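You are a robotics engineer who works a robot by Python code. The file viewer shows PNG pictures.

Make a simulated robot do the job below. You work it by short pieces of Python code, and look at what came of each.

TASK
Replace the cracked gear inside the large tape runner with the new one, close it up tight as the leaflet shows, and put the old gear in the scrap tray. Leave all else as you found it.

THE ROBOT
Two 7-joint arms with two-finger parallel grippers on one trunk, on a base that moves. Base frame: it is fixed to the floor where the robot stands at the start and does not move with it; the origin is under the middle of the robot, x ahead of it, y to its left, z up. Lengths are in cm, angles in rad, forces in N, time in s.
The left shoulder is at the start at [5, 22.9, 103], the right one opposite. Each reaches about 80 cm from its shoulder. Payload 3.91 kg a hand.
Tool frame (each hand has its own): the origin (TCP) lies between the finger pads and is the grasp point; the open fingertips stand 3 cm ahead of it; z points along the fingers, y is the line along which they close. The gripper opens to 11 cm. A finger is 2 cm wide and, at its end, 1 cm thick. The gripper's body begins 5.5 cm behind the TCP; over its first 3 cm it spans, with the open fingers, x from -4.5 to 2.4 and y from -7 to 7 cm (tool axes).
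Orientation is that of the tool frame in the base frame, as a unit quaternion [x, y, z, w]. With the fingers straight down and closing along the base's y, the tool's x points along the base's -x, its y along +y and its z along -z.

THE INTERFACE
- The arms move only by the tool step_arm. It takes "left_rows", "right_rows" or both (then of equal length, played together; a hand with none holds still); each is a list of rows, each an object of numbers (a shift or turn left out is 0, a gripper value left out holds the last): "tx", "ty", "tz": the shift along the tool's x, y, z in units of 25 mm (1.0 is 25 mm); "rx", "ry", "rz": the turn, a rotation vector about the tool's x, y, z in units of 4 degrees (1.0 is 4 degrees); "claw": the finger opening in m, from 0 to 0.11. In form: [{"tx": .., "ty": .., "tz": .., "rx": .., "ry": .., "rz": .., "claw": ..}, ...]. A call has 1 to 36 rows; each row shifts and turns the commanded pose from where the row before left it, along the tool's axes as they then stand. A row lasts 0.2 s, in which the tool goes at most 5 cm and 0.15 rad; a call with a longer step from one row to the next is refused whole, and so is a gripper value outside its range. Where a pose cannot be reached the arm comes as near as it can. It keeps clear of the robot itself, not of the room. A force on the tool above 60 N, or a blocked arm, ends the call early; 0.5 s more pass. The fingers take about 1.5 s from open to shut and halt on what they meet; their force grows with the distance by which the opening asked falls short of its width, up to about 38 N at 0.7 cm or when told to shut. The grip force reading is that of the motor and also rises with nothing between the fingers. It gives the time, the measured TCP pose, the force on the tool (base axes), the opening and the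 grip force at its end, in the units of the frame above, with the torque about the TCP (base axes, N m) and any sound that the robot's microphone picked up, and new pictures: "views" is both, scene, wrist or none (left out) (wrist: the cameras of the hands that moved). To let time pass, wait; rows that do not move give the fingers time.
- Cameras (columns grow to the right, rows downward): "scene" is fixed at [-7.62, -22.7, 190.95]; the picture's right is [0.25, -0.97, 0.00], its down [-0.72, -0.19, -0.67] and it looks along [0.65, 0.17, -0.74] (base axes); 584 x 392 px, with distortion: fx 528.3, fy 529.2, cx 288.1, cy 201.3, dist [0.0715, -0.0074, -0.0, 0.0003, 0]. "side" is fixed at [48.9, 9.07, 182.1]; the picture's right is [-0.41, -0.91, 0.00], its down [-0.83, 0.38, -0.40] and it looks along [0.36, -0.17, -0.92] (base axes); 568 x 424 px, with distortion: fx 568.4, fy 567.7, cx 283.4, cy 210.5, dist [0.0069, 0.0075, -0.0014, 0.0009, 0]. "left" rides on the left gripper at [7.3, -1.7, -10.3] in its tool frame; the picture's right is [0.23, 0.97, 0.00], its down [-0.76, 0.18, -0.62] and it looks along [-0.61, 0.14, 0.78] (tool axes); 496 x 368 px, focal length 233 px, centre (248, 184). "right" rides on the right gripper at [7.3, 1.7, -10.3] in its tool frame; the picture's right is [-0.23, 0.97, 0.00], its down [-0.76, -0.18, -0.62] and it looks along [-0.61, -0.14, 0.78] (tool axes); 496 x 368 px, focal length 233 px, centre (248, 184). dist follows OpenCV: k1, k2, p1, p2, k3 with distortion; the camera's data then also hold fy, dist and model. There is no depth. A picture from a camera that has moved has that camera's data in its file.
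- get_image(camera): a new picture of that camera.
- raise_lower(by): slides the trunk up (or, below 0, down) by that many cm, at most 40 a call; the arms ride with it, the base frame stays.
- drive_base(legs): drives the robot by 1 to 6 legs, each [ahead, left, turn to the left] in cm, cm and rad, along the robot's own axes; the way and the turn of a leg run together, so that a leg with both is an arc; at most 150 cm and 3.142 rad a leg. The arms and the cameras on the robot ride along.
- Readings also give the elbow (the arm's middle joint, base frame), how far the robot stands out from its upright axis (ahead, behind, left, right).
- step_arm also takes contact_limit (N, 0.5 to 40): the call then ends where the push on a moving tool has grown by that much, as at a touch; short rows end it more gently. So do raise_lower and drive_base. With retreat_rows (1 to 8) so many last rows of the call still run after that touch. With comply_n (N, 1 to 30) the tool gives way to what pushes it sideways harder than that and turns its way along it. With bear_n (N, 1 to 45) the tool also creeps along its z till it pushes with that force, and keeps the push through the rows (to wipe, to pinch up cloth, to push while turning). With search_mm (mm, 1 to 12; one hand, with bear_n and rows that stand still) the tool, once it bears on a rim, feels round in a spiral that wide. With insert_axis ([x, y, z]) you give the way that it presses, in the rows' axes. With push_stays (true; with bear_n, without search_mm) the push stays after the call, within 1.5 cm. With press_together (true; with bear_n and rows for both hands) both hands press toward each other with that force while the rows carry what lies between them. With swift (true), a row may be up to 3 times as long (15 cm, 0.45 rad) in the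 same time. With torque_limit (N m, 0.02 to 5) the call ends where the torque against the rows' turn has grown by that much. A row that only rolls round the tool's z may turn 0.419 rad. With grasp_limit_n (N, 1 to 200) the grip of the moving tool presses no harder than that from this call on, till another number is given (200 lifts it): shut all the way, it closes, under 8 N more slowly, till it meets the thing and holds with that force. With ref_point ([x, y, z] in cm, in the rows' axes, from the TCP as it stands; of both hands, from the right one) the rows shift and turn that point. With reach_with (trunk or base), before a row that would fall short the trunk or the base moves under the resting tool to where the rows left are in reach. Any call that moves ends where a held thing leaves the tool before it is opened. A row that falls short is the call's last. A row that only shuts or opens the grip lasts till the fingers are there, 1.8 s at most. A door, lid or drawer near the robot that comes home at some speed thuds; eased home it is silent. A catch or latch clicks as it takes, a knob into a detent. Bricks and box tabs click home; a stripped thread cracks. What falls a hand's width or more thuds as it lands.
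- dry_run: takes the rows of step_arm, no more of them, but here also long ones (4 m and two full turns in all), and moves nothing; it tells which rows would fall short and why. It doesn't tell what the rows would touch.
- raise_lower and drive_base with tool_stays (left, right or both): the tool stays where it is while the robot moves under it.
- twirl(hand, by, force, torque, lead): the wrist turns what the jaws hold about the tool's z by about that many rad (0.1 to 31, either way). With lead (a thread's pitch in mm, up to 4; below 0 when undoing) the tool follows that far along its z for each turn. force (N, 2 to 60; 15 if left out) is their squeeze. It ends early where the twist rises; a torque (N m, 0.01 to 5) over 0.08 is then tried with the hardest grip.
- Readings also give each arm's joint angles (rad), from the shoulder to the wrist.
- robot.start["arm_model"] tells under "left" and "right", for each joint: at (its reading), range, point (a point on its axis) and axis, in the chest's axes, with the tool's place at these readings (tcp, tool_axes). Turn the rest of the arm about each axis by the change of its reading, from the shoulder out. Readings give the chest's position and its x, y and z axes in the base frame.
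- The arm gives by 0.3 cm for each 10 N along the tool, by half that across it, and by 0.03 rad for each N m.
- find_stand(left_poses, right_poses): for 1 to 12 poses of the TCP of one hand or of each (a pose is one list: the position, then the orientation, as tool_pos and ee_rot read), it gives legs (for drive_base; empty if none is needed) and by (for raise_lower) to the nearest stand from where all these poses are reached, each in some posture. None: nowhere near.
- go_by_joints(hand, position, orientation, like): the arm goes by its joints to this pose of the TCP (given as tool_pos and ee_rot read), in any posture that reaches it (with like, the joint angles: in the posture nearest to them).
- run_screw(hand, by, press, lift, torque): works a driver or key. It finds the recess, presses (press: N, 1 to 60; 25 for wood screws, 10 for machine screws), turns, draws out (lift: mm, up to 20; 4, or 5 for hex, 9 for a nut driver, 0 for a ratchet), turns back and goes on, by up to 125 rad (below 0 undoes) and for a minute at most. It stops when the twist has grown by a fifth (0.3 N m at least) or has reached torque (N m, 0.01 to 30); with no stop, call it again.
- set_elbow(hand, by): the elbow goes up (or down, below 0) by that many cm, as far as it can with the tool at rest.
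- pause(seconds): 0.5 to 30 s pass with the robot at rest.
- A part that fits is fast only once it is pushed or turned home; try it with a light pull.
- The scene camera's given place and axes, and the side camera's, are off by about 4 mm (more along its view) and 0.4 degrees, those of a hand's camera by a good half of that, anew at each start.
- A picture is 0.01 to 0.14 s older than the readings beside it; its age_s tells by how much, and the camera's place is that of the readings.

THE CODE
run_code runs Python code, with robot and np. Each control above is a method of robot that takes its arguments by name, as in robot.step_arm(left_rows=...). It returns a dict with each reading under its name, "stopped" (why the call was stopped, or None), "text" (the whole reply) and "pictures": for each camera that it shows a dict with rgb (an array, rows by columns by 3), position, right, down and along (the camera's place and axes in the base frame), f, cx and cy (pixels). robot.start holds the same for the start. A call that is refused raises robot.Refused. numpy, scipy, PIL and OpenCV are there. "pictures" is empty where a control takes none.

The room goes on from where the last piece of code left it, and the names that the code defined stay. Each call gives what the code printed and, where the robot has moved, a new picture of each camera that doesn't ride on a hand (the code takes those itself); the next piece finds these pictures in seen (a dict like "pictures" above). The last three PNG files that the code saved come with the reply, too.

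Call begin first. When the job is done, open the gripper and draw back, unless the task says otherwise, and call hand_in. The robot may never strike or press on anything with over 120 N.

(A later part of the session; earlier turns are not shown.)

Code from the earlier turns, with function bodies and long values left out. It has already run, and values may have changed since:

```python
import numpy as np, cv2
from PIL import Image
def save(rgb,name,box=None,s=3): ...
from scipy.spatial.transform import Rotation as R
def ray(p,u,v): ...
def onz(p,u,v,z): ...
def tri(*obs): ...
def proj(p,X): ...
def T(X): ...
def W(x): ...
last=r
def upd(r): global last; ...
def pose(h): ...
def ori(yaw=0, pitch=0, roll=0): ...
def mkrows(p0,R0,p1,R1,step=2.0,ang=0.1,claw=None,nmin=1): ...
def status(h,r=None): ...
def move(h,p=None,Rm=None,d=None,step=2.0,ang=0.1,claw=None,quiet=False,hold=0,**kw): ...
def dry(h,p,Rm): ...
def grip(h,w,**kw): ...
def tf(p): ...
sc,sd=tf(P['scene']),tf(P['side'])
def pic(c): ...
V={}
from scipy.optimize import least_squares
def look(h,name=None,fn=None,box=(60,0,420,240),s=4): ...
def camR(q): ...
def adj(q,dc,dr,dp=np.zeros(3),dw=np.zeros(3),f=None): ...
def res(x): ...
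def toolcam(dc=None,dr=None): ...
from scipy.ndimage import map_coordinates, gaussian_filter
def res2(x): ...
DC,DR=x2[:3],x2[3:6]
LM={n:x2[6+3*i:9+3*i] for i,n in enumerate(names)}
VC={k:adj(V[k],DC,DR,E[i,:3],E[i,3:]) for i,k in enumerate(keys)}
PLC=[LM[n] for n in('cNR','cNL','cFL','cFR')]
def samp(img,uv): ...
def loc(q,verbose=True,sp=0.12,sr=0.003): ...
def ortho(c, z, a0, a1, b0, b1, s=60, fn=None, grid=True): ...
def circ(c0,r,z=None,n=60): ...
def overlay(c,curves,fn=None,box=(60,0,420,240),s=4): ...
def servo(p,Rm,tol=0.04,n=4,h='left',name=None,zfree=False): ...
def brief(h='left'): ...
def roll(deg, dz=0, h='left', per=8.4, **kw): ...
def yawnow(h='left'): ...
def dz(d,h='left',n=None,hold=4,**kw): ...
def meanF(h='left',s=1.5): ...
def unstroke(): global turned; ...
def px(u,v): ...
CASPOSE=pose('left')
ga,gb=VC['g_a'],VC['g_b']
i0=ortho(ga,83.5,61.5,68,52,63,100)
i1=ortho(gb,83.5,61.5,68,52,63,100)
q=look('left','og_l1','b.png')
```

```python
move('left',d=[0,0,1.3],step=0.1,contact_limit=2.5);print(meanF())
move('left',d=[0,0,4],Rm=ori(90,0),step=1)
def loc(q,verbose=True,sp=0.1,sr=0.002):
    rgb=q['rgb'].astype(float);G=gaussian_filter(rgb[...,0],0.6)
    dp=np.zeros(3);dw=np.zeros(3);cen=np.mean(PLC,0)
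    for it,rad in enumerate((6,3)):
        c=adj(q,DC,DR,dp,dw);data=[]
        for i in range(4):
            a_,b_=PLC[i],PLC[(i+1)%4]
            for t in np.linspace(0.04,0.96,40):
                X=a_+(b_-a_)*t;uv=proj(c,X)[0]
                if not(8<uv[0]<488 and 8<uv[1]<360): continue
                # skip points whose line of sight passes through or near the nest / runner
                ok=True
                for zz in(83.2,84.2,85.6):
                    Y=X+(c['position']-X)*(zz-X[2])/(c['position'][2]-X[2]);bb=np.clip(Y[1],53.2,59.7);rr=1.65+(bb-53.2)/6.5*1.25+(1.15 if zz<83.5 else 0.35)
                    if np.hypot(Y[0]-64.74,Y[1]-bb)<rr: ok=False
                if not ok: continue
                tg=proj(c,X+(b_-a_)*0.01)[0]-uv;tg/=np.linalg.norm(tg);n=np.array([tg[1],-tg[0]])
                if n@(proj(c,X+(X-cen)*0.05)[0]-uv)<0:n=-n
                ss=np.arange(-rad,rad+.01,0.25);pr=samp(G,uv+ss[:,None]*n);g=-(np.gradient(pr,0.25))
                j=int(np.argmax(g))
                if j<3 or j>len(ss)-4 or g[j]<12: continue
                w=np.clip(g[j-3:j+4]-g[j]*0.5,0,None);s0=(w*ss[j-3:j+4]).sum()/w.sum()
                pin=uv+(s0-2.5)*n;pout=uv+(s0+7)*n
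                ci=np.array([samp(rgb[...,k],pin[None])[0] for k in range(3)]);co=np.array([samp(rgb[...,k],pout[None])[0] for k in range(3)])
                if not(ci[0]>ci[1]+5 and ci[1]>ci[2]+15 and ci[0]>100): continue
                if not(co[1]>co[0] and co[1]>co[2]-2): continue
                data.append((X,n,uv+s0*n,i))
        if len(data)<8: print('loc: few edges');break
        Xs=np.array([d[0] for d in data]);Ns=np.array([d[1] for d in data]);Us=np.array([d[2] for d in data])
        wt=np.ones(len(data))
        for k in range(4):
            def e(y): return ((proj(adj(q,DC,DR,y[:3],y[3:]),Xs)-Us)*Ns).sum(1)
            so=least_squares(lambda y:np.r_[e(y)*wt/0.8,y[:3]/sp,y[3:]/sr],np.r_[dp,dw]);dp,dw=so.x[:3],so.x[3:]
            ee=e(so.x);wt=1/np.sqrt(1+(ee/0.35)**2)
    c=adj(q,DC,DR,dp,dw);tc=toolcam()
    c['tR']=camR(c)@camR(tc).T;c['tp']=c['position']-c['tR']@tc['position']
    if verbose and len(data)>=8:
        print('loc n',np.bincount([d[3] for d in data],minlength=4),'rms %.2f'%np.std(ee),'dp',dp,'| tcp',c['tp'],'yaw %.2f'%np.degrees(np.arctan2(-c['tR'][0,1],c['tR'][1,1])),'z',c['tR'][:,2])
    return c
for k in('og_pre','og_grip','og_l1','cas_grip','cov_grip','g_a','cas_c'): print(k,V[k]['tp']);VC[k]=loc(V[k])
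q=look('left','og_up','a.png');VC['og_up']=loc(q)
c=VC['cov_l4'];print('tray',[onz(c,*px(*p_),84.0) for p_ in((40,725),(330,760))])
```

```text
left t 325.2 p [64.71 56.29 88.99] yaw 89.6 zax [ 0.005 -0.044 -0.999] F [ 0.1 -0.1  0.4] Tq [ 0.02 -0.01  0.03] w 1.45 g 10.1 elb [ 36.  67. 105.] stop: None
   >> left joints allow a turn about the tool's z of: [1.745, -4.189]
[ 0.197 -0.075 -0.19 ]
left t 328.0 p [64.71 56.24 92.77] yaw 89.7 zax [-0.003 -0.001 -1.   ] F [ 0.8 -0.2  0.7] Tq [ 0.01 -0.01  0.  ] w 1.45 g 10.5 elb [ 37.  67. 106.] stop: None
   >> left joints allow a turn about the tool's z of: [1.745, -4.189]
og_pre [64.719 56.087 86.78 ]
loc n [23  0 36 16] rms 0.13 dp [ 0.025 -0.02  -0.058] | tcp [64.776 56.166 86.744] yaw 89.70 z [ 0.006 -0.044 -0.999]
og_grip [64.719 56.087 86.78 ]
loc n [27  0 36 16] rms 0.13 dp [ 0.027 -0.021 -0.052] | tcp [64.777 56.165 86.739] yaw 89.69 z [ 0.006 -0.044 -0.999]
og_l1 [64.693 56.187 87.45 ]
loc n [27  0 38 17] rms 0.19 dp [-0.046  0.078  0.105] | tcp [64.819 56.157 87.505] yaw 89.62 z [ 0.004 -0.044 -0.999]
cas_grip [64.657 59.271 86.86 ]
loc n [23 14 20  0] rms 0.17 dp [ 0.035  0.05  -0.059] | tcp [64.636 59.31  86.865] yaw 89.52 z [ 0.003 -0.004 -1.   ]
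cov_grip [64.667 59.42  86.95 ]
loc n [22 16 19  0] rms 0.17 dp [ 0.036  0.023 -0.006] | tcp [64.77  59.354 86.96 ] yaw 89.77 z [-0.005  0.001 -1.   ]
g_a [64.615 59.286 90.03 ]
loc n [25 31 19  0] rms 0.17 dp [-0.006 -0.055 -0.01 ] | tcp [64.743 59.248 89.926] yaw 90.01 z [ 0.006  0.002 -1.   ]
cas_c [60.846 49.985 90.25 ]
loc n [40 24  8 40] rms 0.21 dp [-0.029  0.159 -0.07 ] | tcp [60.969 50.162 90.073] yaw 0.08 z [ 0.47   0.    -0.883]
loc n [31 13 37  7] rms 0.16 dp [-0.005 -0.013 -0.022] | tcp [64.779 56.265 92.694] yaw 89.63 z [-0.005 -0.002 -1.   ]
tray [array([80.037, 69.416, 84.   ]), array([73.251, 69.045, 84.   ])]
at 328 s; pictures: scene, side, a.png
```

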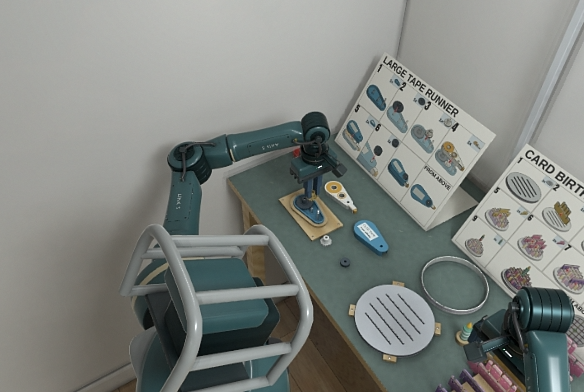

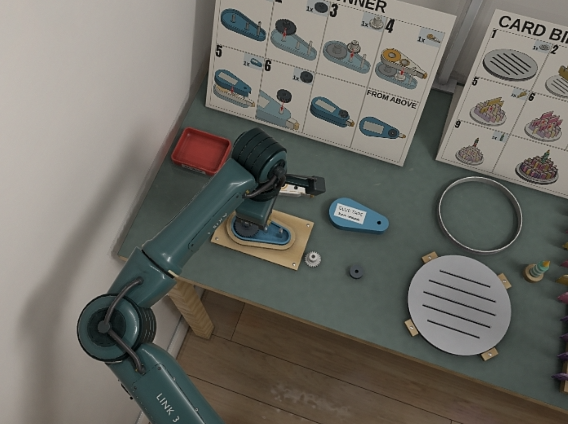

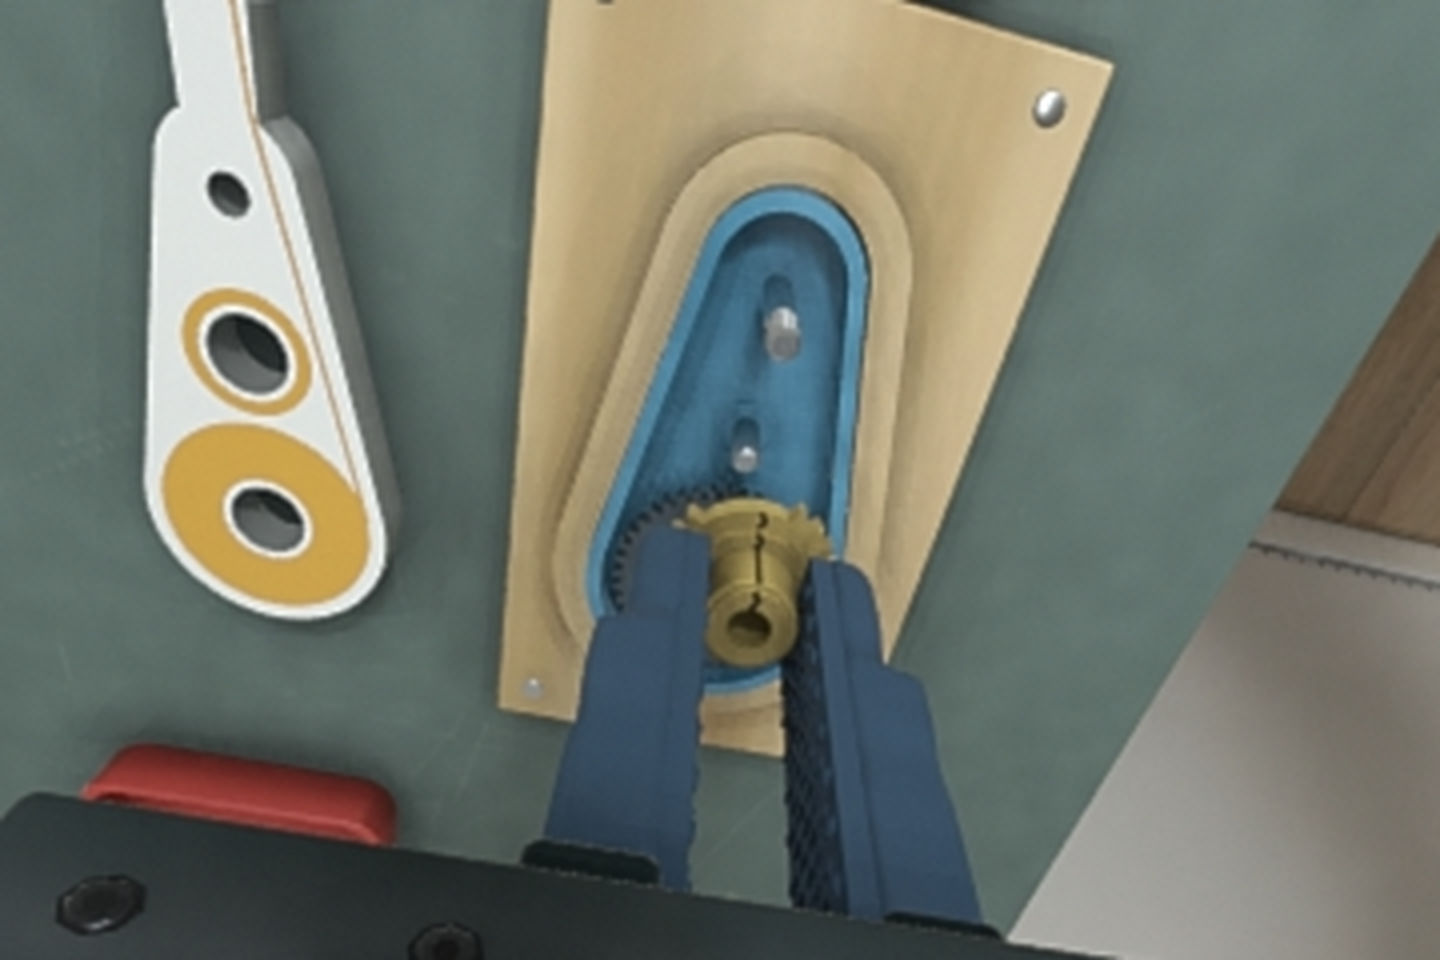

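```python
def lean(deg,dirdeg,Rm):
    dv=np.array([np.cos(np.radians(dirdeg)),np.sin(np.radians(dirdeg)),0]);ax=np.cross([0,0,-1.],dv)
    return R.from_rotvec(ax*np.radians(deg)).as_matrix()@Rm
Rt=lean(16,40,ori(90,0));print(Rt[:,2])
dry('left',[75.5,72.3,91],Rt)
move('left',[72,65,93],Rt,step=1.5)
q=look('left','tray0','a.png')
move('left',[75.5,72.3,91],Rt,step=1.0,contact_limit=4)
q=look('left','tray1','b.png');print(last['stands out'])
```

```text
[ 0.211  0.177 -0.961]
every row is in reach
left t 330.4 p [71.87 64.97 93.1 ] yaw 89.0 zax [ 0.208  0.176 -0.962] F [-0.8 -0.5 -1.2] Tq [ 0.01 -0.01  0.03] w 1.45 g 9.6 elb [ 39.  65. 107.] stop: None
   >> left joints allow a turn about the tool's z of: [1.571, -4.363]
left t 334.8 p [75.59 72.4  91.1 ] yaw 89.0 zax [ 0.21   0.175 -0.962] F [ 0.4 -0.2  0.6] Tq [-0.01 -0.01 -0.02] w 1.45 g 10.0 elb [ 42.  62. 106.] stop: None
   >> left joints allow a turn about the tool's z of: [1.222, -4.712]
[63.2, 29.5, 59.4, 49.8]
at 335 s; pictures: scene, side, a.png, b.png
```

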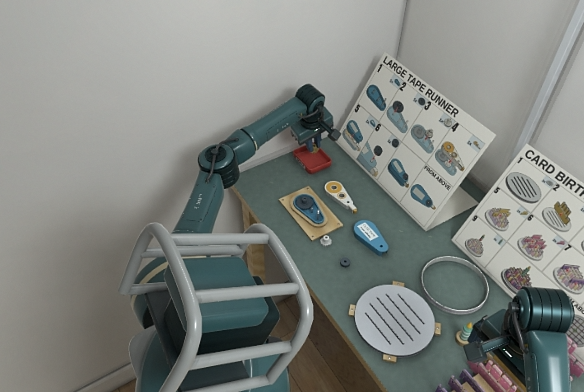

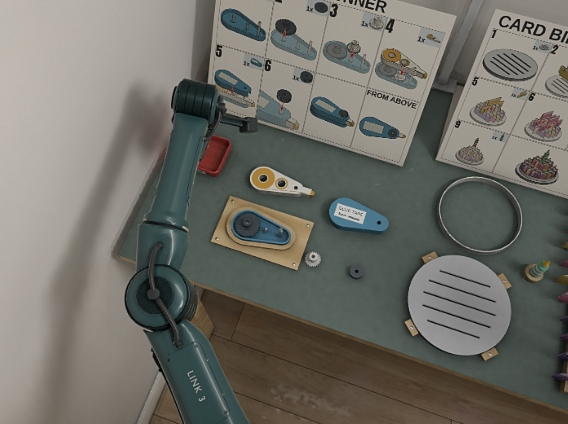

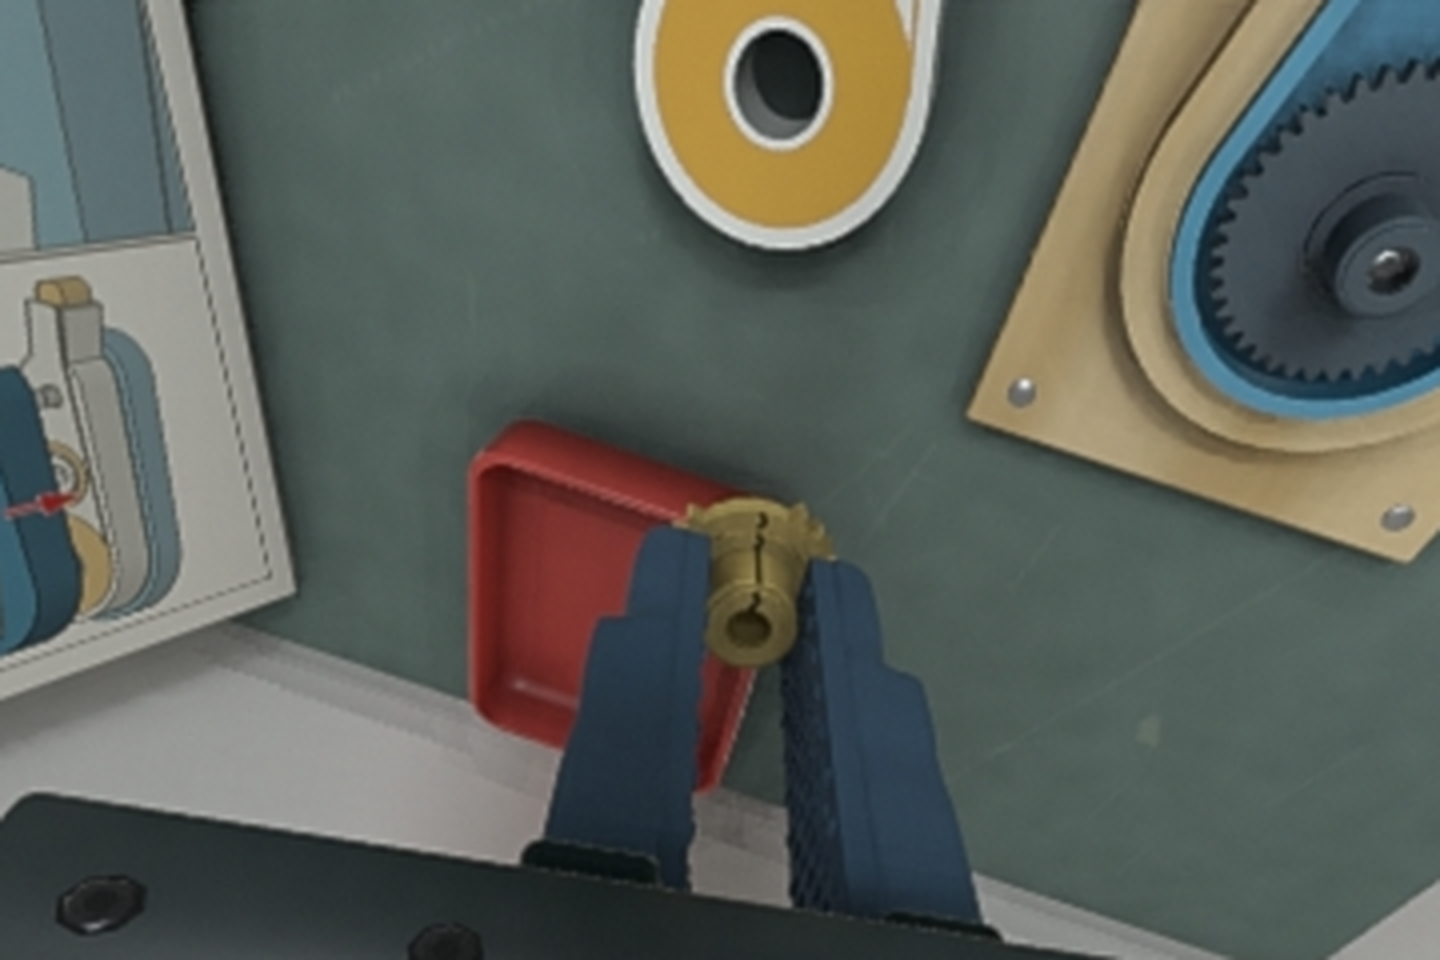

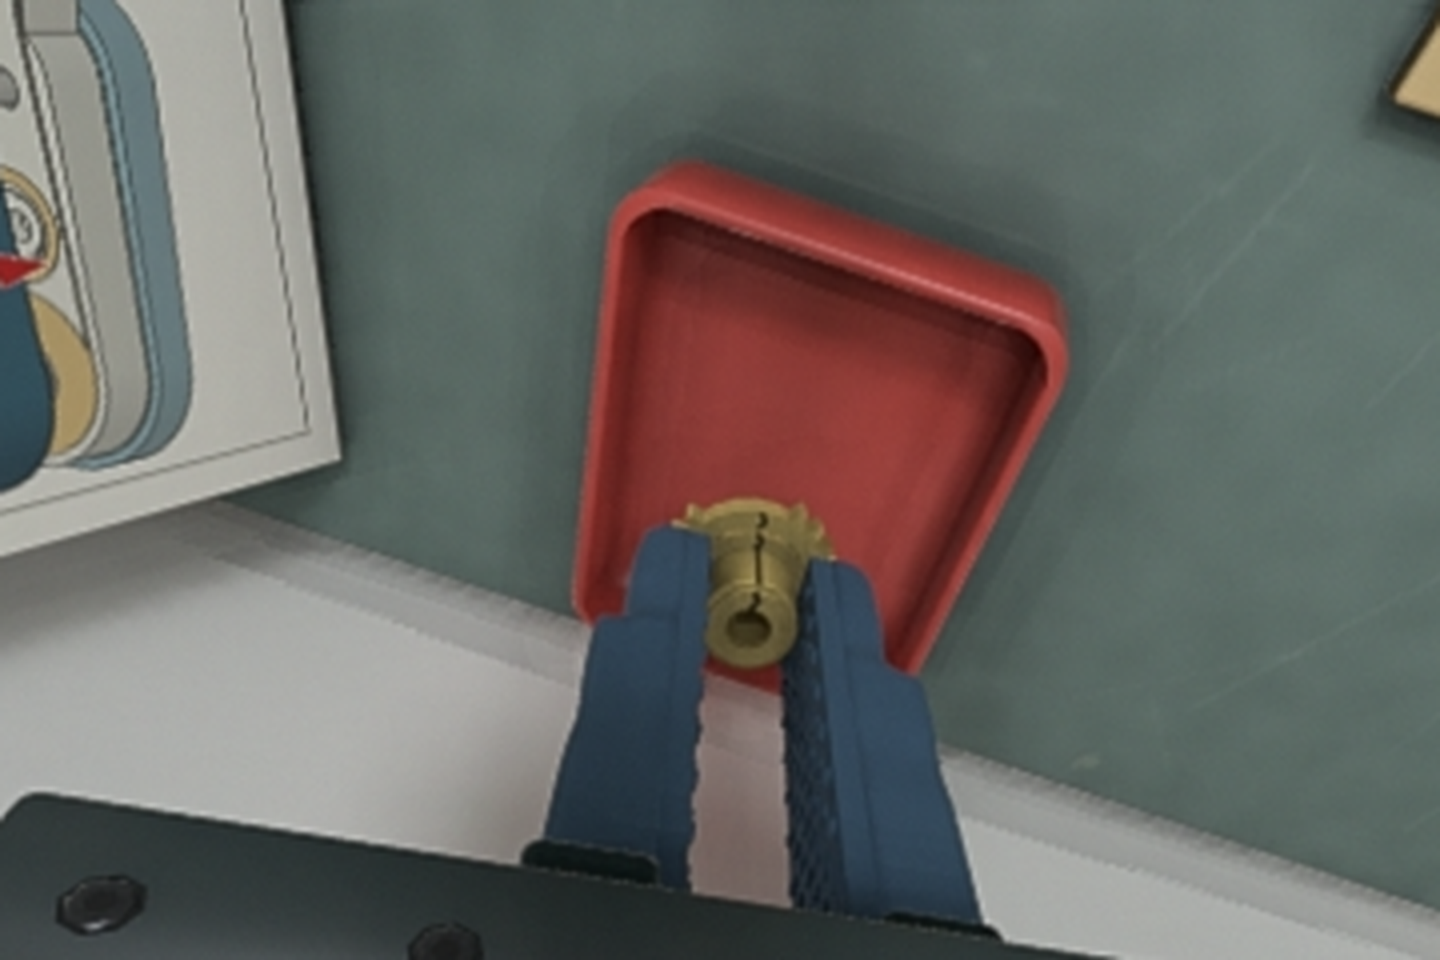

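```python
c=adj(V['tray1'],DC,DR);print([onz(c,*px(*p_),83.8).round(1) for p_ in((630,205),(1060,335),(585,610))])
move('left',[75.6,72.5,87.3],Rt,step=0.5,contact_limit=2.5)
move('left',d=[0,0,-1.5],step=0.08,contact_limit=1.5)
grip('left',0.026)
q=look('left','tray2','a.png')
move('left',d=[-0.8,-0.7,5],step=1)
q=look('left','tray3','b.png')
move('left',[66,58,93],ori(90,0),step=1.5)
```

```text
[array([80.2, 69.4, 83.8]), array([72.9, 69.2, 83.8]), array([80.3, 78.4, 83.8])]
left t 337.4 p [75.52 72.59 87.12] yaw 89.0 zax [ 0.208  0.176 -0.962] F [ 0.8 -1.1  0.2] Tq [-0.01  0.    0.  ] w 1.45 g 9.9 elb [ 42.  63. 104.] stop: None
   >> left joints allow a turn about the tool's z of: [1.222, -4.712]
left t 340.4 p [75.6  72.61 86.45] yaw 89.0 zax [ 0.21   0.175 -0.962] F [-0.3 -0.4  0.3] Tq [-0.01  0.02 -0.06] w 1.45 g 10.3 elb [ 42.  62. 104.] stop: stopped in row 12 (left hand): the force on the tool changed by as much as was asked; the commanded pose now lies on the row's line, as far along as the tool got
   >> left joints allow a turn about the tool's z of: [1.222, -4.712]
   >> stopped in row 12 (left hand): the force on the tool changed by as much as was asked; the commanded pose now lies on the row's line, as far along as the tool got
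left t 340.9 p [75.61 72.6  86.45] yaw 89.0 zax [ 0.208  0.176 -0.962] F [ 0.1  0.4 -0.3] Tq [ 0.01 -0.01  0.  ] w 2.66 g 0.0 elb [ 42.  62. 104.] stop: None
   >> left joints allow a turn about the tool's z of: [1.222, -4.712]
left t 343.1 p [74.83 72.02 91.42] yaw 89.0 zax [ 0.208  0.176 -0.962] F [ 0.6 -0.4  0.1] Tq [-0.03  0.   -0.02] w 2.66 g 0.0 elb [ 42.  63. 106.] stop: None
   >> left joints allow a turn about the tool's z of: [1.222, -4.712]
left t 346.3 p [65.82 57.85 93.05] yaw 90.0 zax [ 0.001 -0.003 -1.   ] F [-1.  -0.4  0.1] Tq [ 0.01  0.01 -0.03] w 2.66 g 0.0 elb [ 38.  66. 106.] stop: None
   >> left joints allow a turn about the tool's z of: [1.745, -4.189]
at 346 s; pictures: scene, side, a.png, b.png
```

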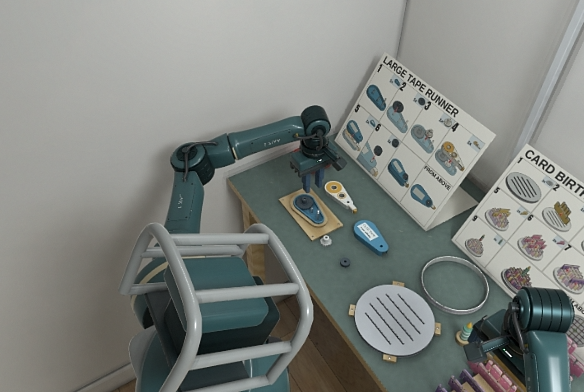

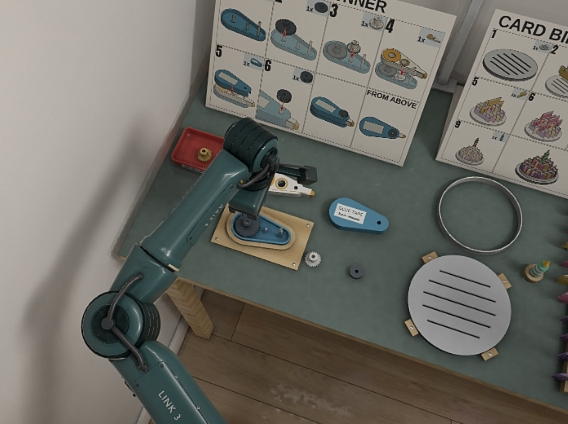

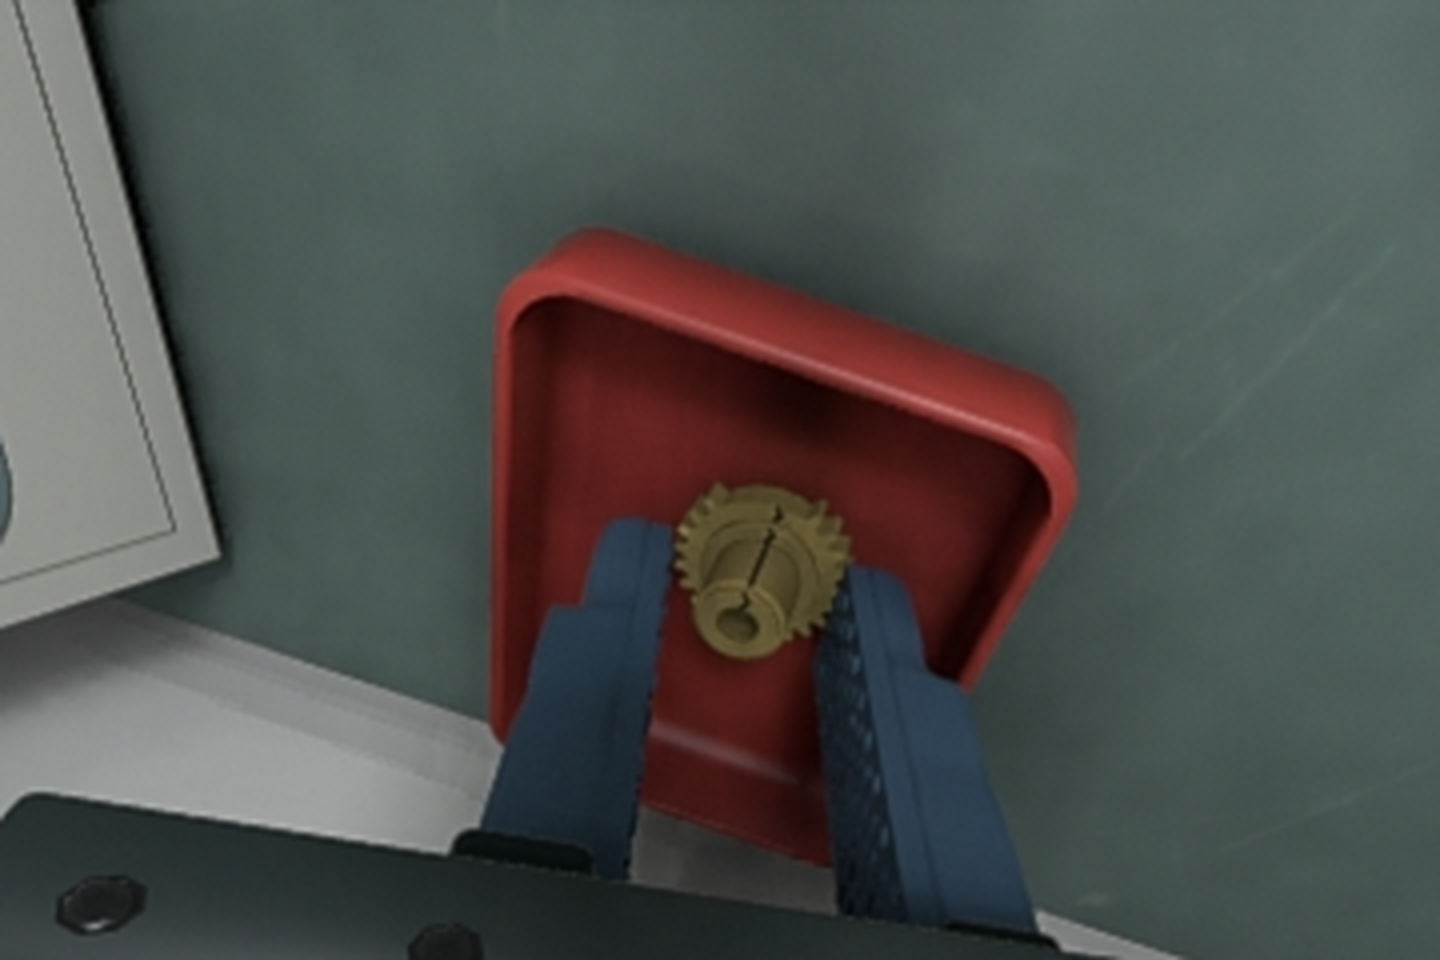

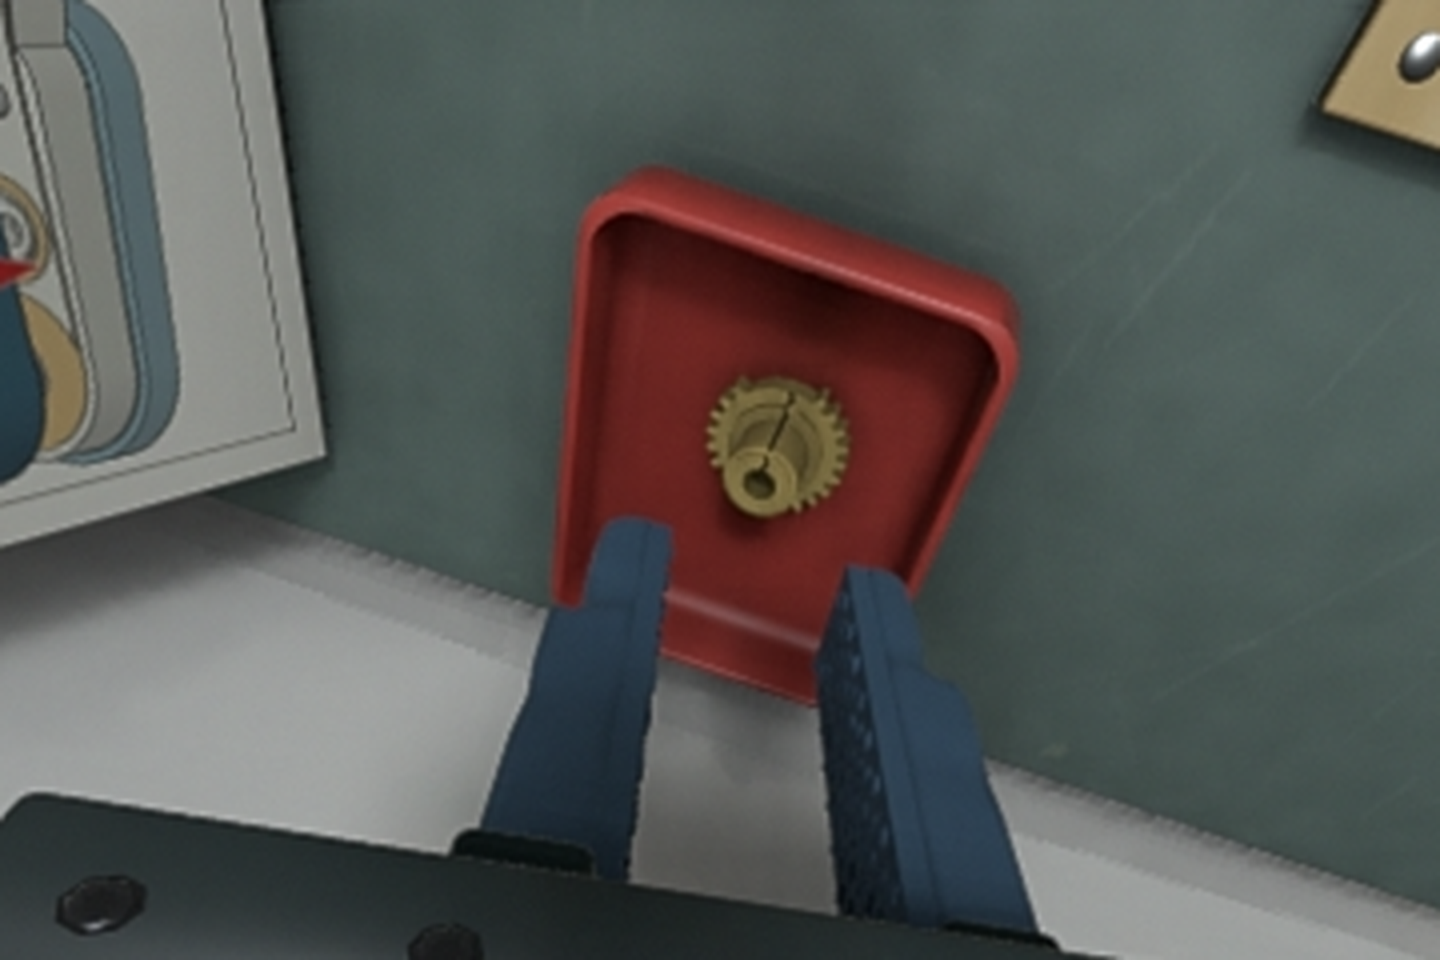

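```python
move('left',[64.74,56,90.5],ori(10,0),ang=0.14,claw=0.05,quiet=True)
q=look('left','p_b');VC['p_b']=loc(q)
move('left',[64.74,58,90.5],ori(90,0),ang=0.14,quiet=True)
q=look('left','p_a');VC['p_a']=loc(q)
PIN=np.array([64.735,56.01,84.66])
ims=[]
for k in('p_a','p_b'):
    u,v=proj(VC[k],PIN)[0];box=(int(u)-40,int(v)-40,int(u)+40,int(v)+40)
    ims.append(overlay(VC[k],[circ(PIN,0.25,n=24),circ(PIN,0.25,83.1,n=24)],None,box,9));print(box)
Image.fromarray(np.hstack(ims)).save('a.png')
G=LM['gear']
move('left',[G[0],G[1]+4,91],ori(90,0),claw=0.026,quiet=True)
move('left',[G[0],G[1],88.5],ori(90,0),quiet=True)
c=servo([G[0],G[1],88.3],ori(90,0),tol=0.06,n=3)
overlay(c,[circ(G,0.33)],'b.png');
```

```text
loc n [37 32 19 38] rms 0.17 dp [-0.058 -0.089  0.042] | tcp [64.974 56.174 90.3  ] yaw 9.93 z [-0.006  0.004 -1.   ]
loc n [26 21 23  0] rms 0.17 dp [ 0.055  0.025 -0.103] | tcp [64.806 57.844 90.522] yaw 89.86 z [ 0.    -0.002 -1.   ]
(213, 65, 293, 145)
(205, 86, 285, 166)
loc n [ 8  0 20 30] rms 0.19 dp [ 0.004  0.105 -0.072] | tcp [62.8   46.652 88.299] yaw 89.97 z [ 0.    -0.003 -1.   ]
loc n [ 8  0 19 29] rms 0.16 dp [-0.005  0.169  0.027] | tcp [62.823 46.304 88.284] yaw 89.98 z [-0.001 -0.005 -1.   ]
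at 356 s; pictures: scene, side, a.png, b.png
```

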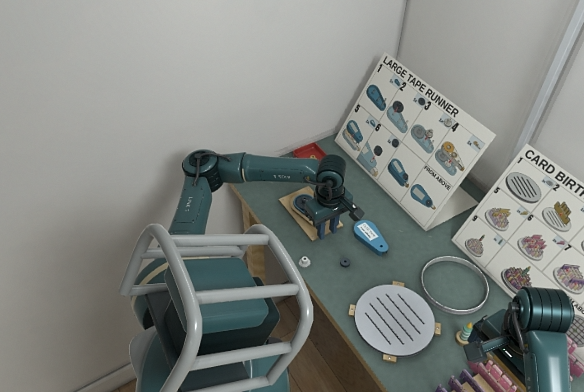

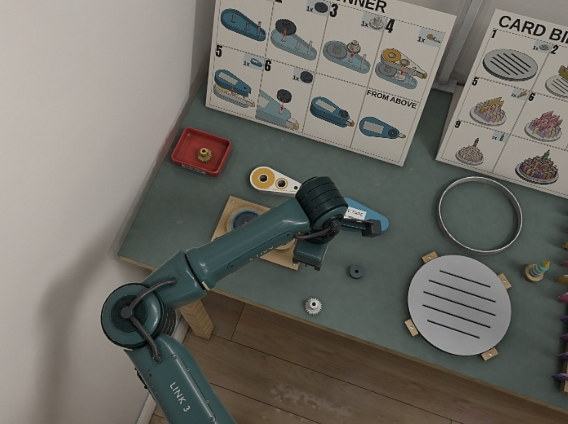

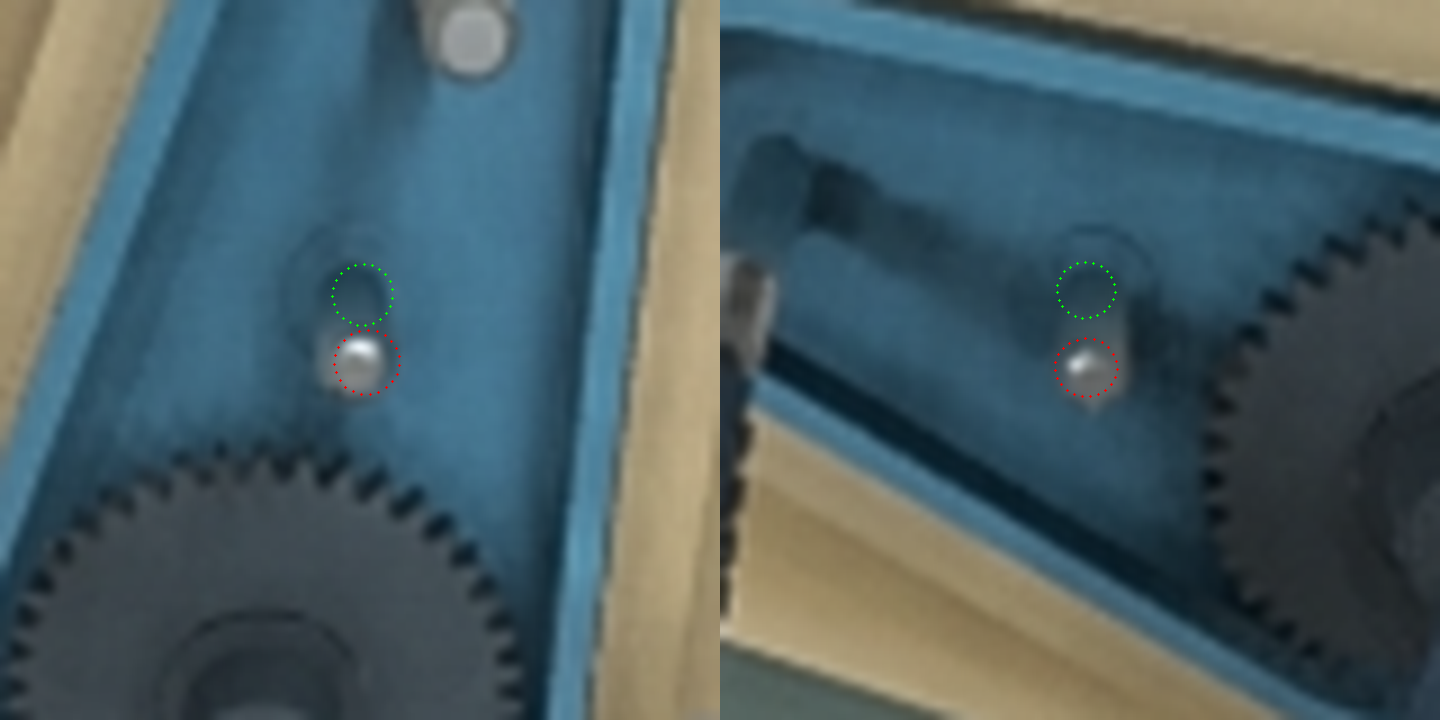

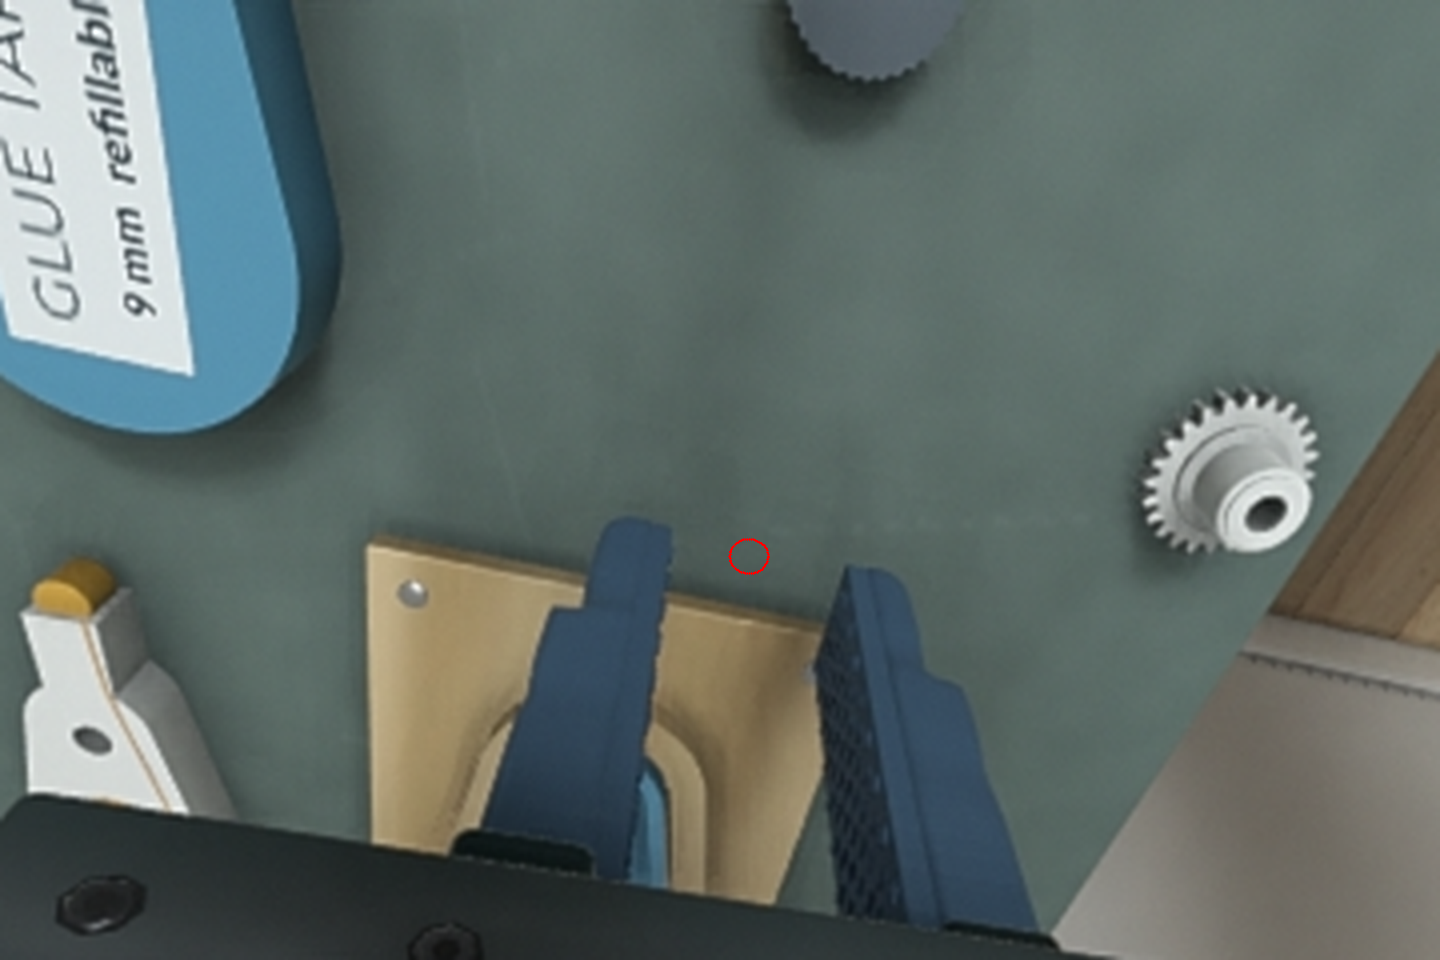

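```python
Image.fromarray(np.hstack([V['p_b']['rgb'],V['p_a']['rgb']]).astype(np.uint8)).resize((1488,552),Image.LANCZOS).save('a.png')
G2=onz(c,*px(1266,512),83.96);print(G2)
print('side',onz(sd,314,305,83.96),onz(sd,313.3,256.6,83.96))
print(last['text'])
```

```text
[54.544 43.555 83.96 ]
side [53.926 43.487 83.96 ] [62.405 46.399 83.96 ]
t: 356.3
left_tool_pos: [77.2, -10.27, 88.34]
left_ee_rot: [-0.392, 0.92, -0.001, -0.003]
left_force: [0.0, 0.3, 0.5]
left_mean force: [0.0, 0.34, 0.38]
left_torque: [0.01, -0.01, -0.01]
left_width: 2.65
left_grasp_force: 0.1
left_joint angles: [1.604, 1.026, -1.473, 1.761, -1.527, 1.688, -0.827]
left_elbow: [73.56, 19.28, 103.57]
right_tool_pos: [39.75, -46.63, 105.74]
right_ee_rot: [0.376, 0.927, 0.0, 0.001]
right_force: [-0.6, 0.4, -0.2]
right_mean force: [-0.04, -0.64, 0.03]
right_torque: [0.0, 0.03, -0.02]
right_width: 11.0
right_grasp_force: 0.0
right_joint angles: [1.937, 0.768, -1.375, 1.607, -1.267, 2.0, -2.21]
right_elbow: [12.66, -49.19, 111.93]
trunk travel left (down, up): [-25.0, 25.3]
robot x, y, heading: [23.51, 0.78, -0.77]
stands out: [51.7, 29.5, 54.8, 49.8]
chest position: [23.4, 0.49, 102.94]
chest axes: [[0.7179, -0.6961, 0.0], [0.6961, 0.7179, 0.0], [0.0, 0.0, 1.0]]
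at 356 s; pictures: a.png
```

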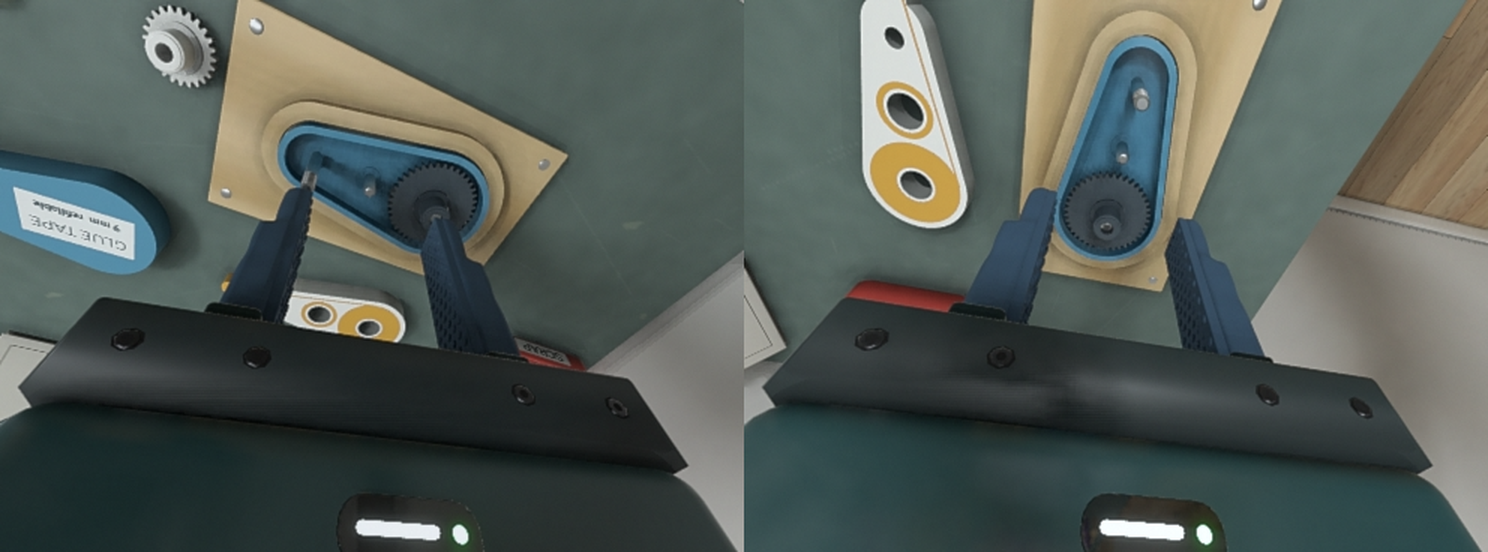

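```python
move('left',[G2[0],G2[1],88.5],ori(90,0),claw=0.03,step=1.5)
upd(robot.pause(seconds=1.0))
q=look('left','ng0');c=loc(q);VC['ng0']=c
overlay(c,[circ(G2,0.33)],'b.png');
```

```text
left t 357.9 p [54.39 43.93 88.61] yaw 90.1 zax [-0.001  0.007 -1.   ] F [-0.1  0.4 -0.3] Tq [0.03 0.01 0.01] w 3.02 g 0.0 elb [ 36.  67. 104.] stop: None
   >> left joints allow a turn about the tool's z of: [2.269, -3.491]
loc n [ 9  0 16 40] rms 0.33 dp [-0.005  0.074 -0.086] | tcp [54.478 43.918 88.553] yaw 90.03 z [-0.004  0.01  -1.   ]
at 359 s; pictures: scene, side, b.png
```

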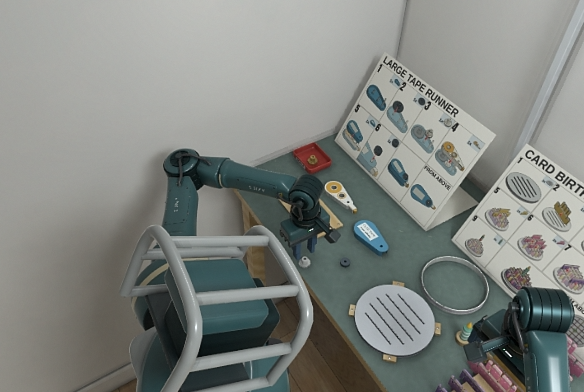

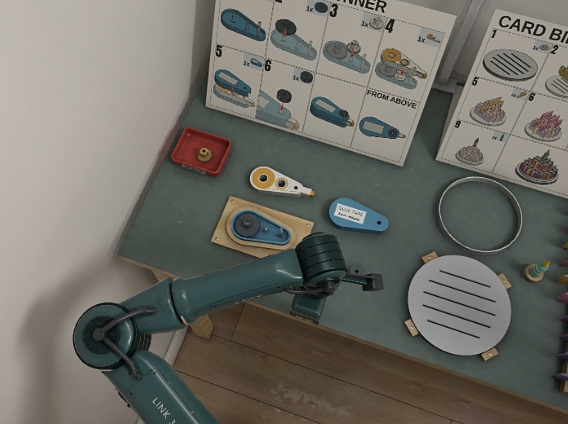

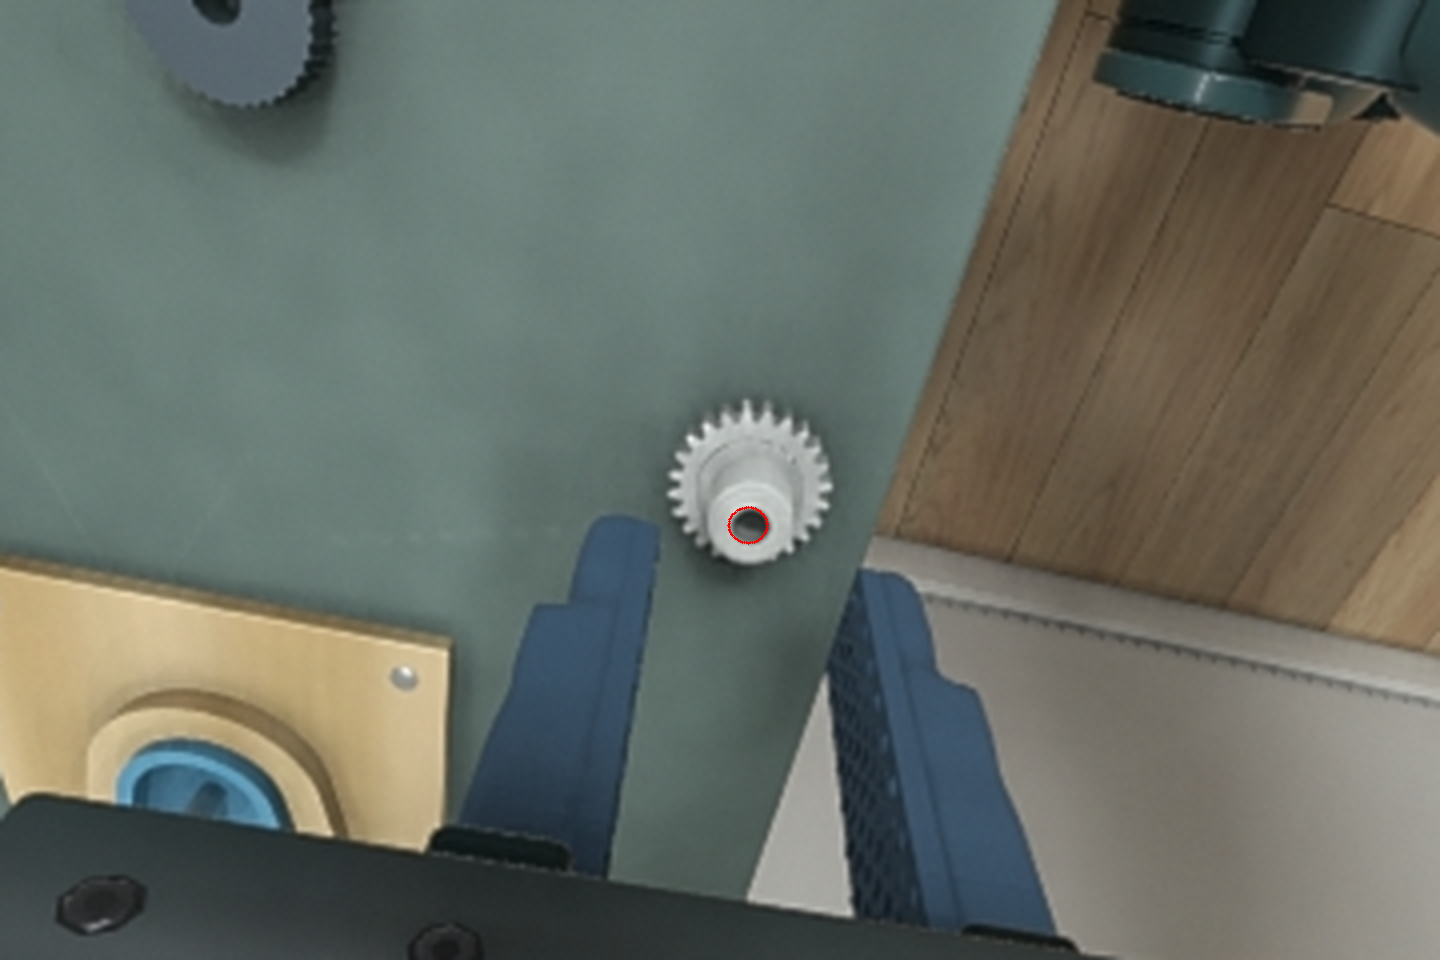

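```python
c=servo([G2[0],G2[1],88.0],ori(90,0),tol=0.06,n=3)
move('left',d=[0,0,-2.0],step=0.3,contact_limit=2.5)
q=look('left','ng1');c=loc(q);VC['ng1']=c
overlay(c,[circ(G2,0.33)],'a.png',(180,100,320,200),8);
```

```text
loc n [ 8  0 16 40] rms 0.33 dp [-0.015  0.063 -0.087] | tcp [54.474 43.913 88.562] yaw 90.04 z [-0.004  0.01  -1.   ]
loc n [ 6  0 14 40] rms 0.33 dp [0.054 0.101 0.044] | tcp [54.568 43.471 88.056] yaw 89.99 z [ 0.002 -0.003 -1.   ]
loc n [ 7  0 14 40] rms 0.41 dp [-0.007  0.155  0.036] | tcp [54.497 43.568 88.007] yaw 90.02 z [ 0.001 -0.004 -1.   ]
left t 363.8 p [54.48 43.43 86.01] yaw 90.0 zax [-0.001 -0.006 -1.   ] F [-0.9  0.5  1. ] Tq [-0.02 -0.01  0.01] w 3.02 g 0.0 elb [ 36.  67. 103.] stop: None
   >> left joints allow a turn about the tool's z of: [2.269, -3.491]
loc n [ 6  0 15 40] rms 0.56 dp [-0.011  0.06  -0.036] | tcp [54.487 43.559 86.026] yaw 90.03 z [-0.    -0.002 -1.   ]
at 364 s; pictures: scene, side, a.png
```

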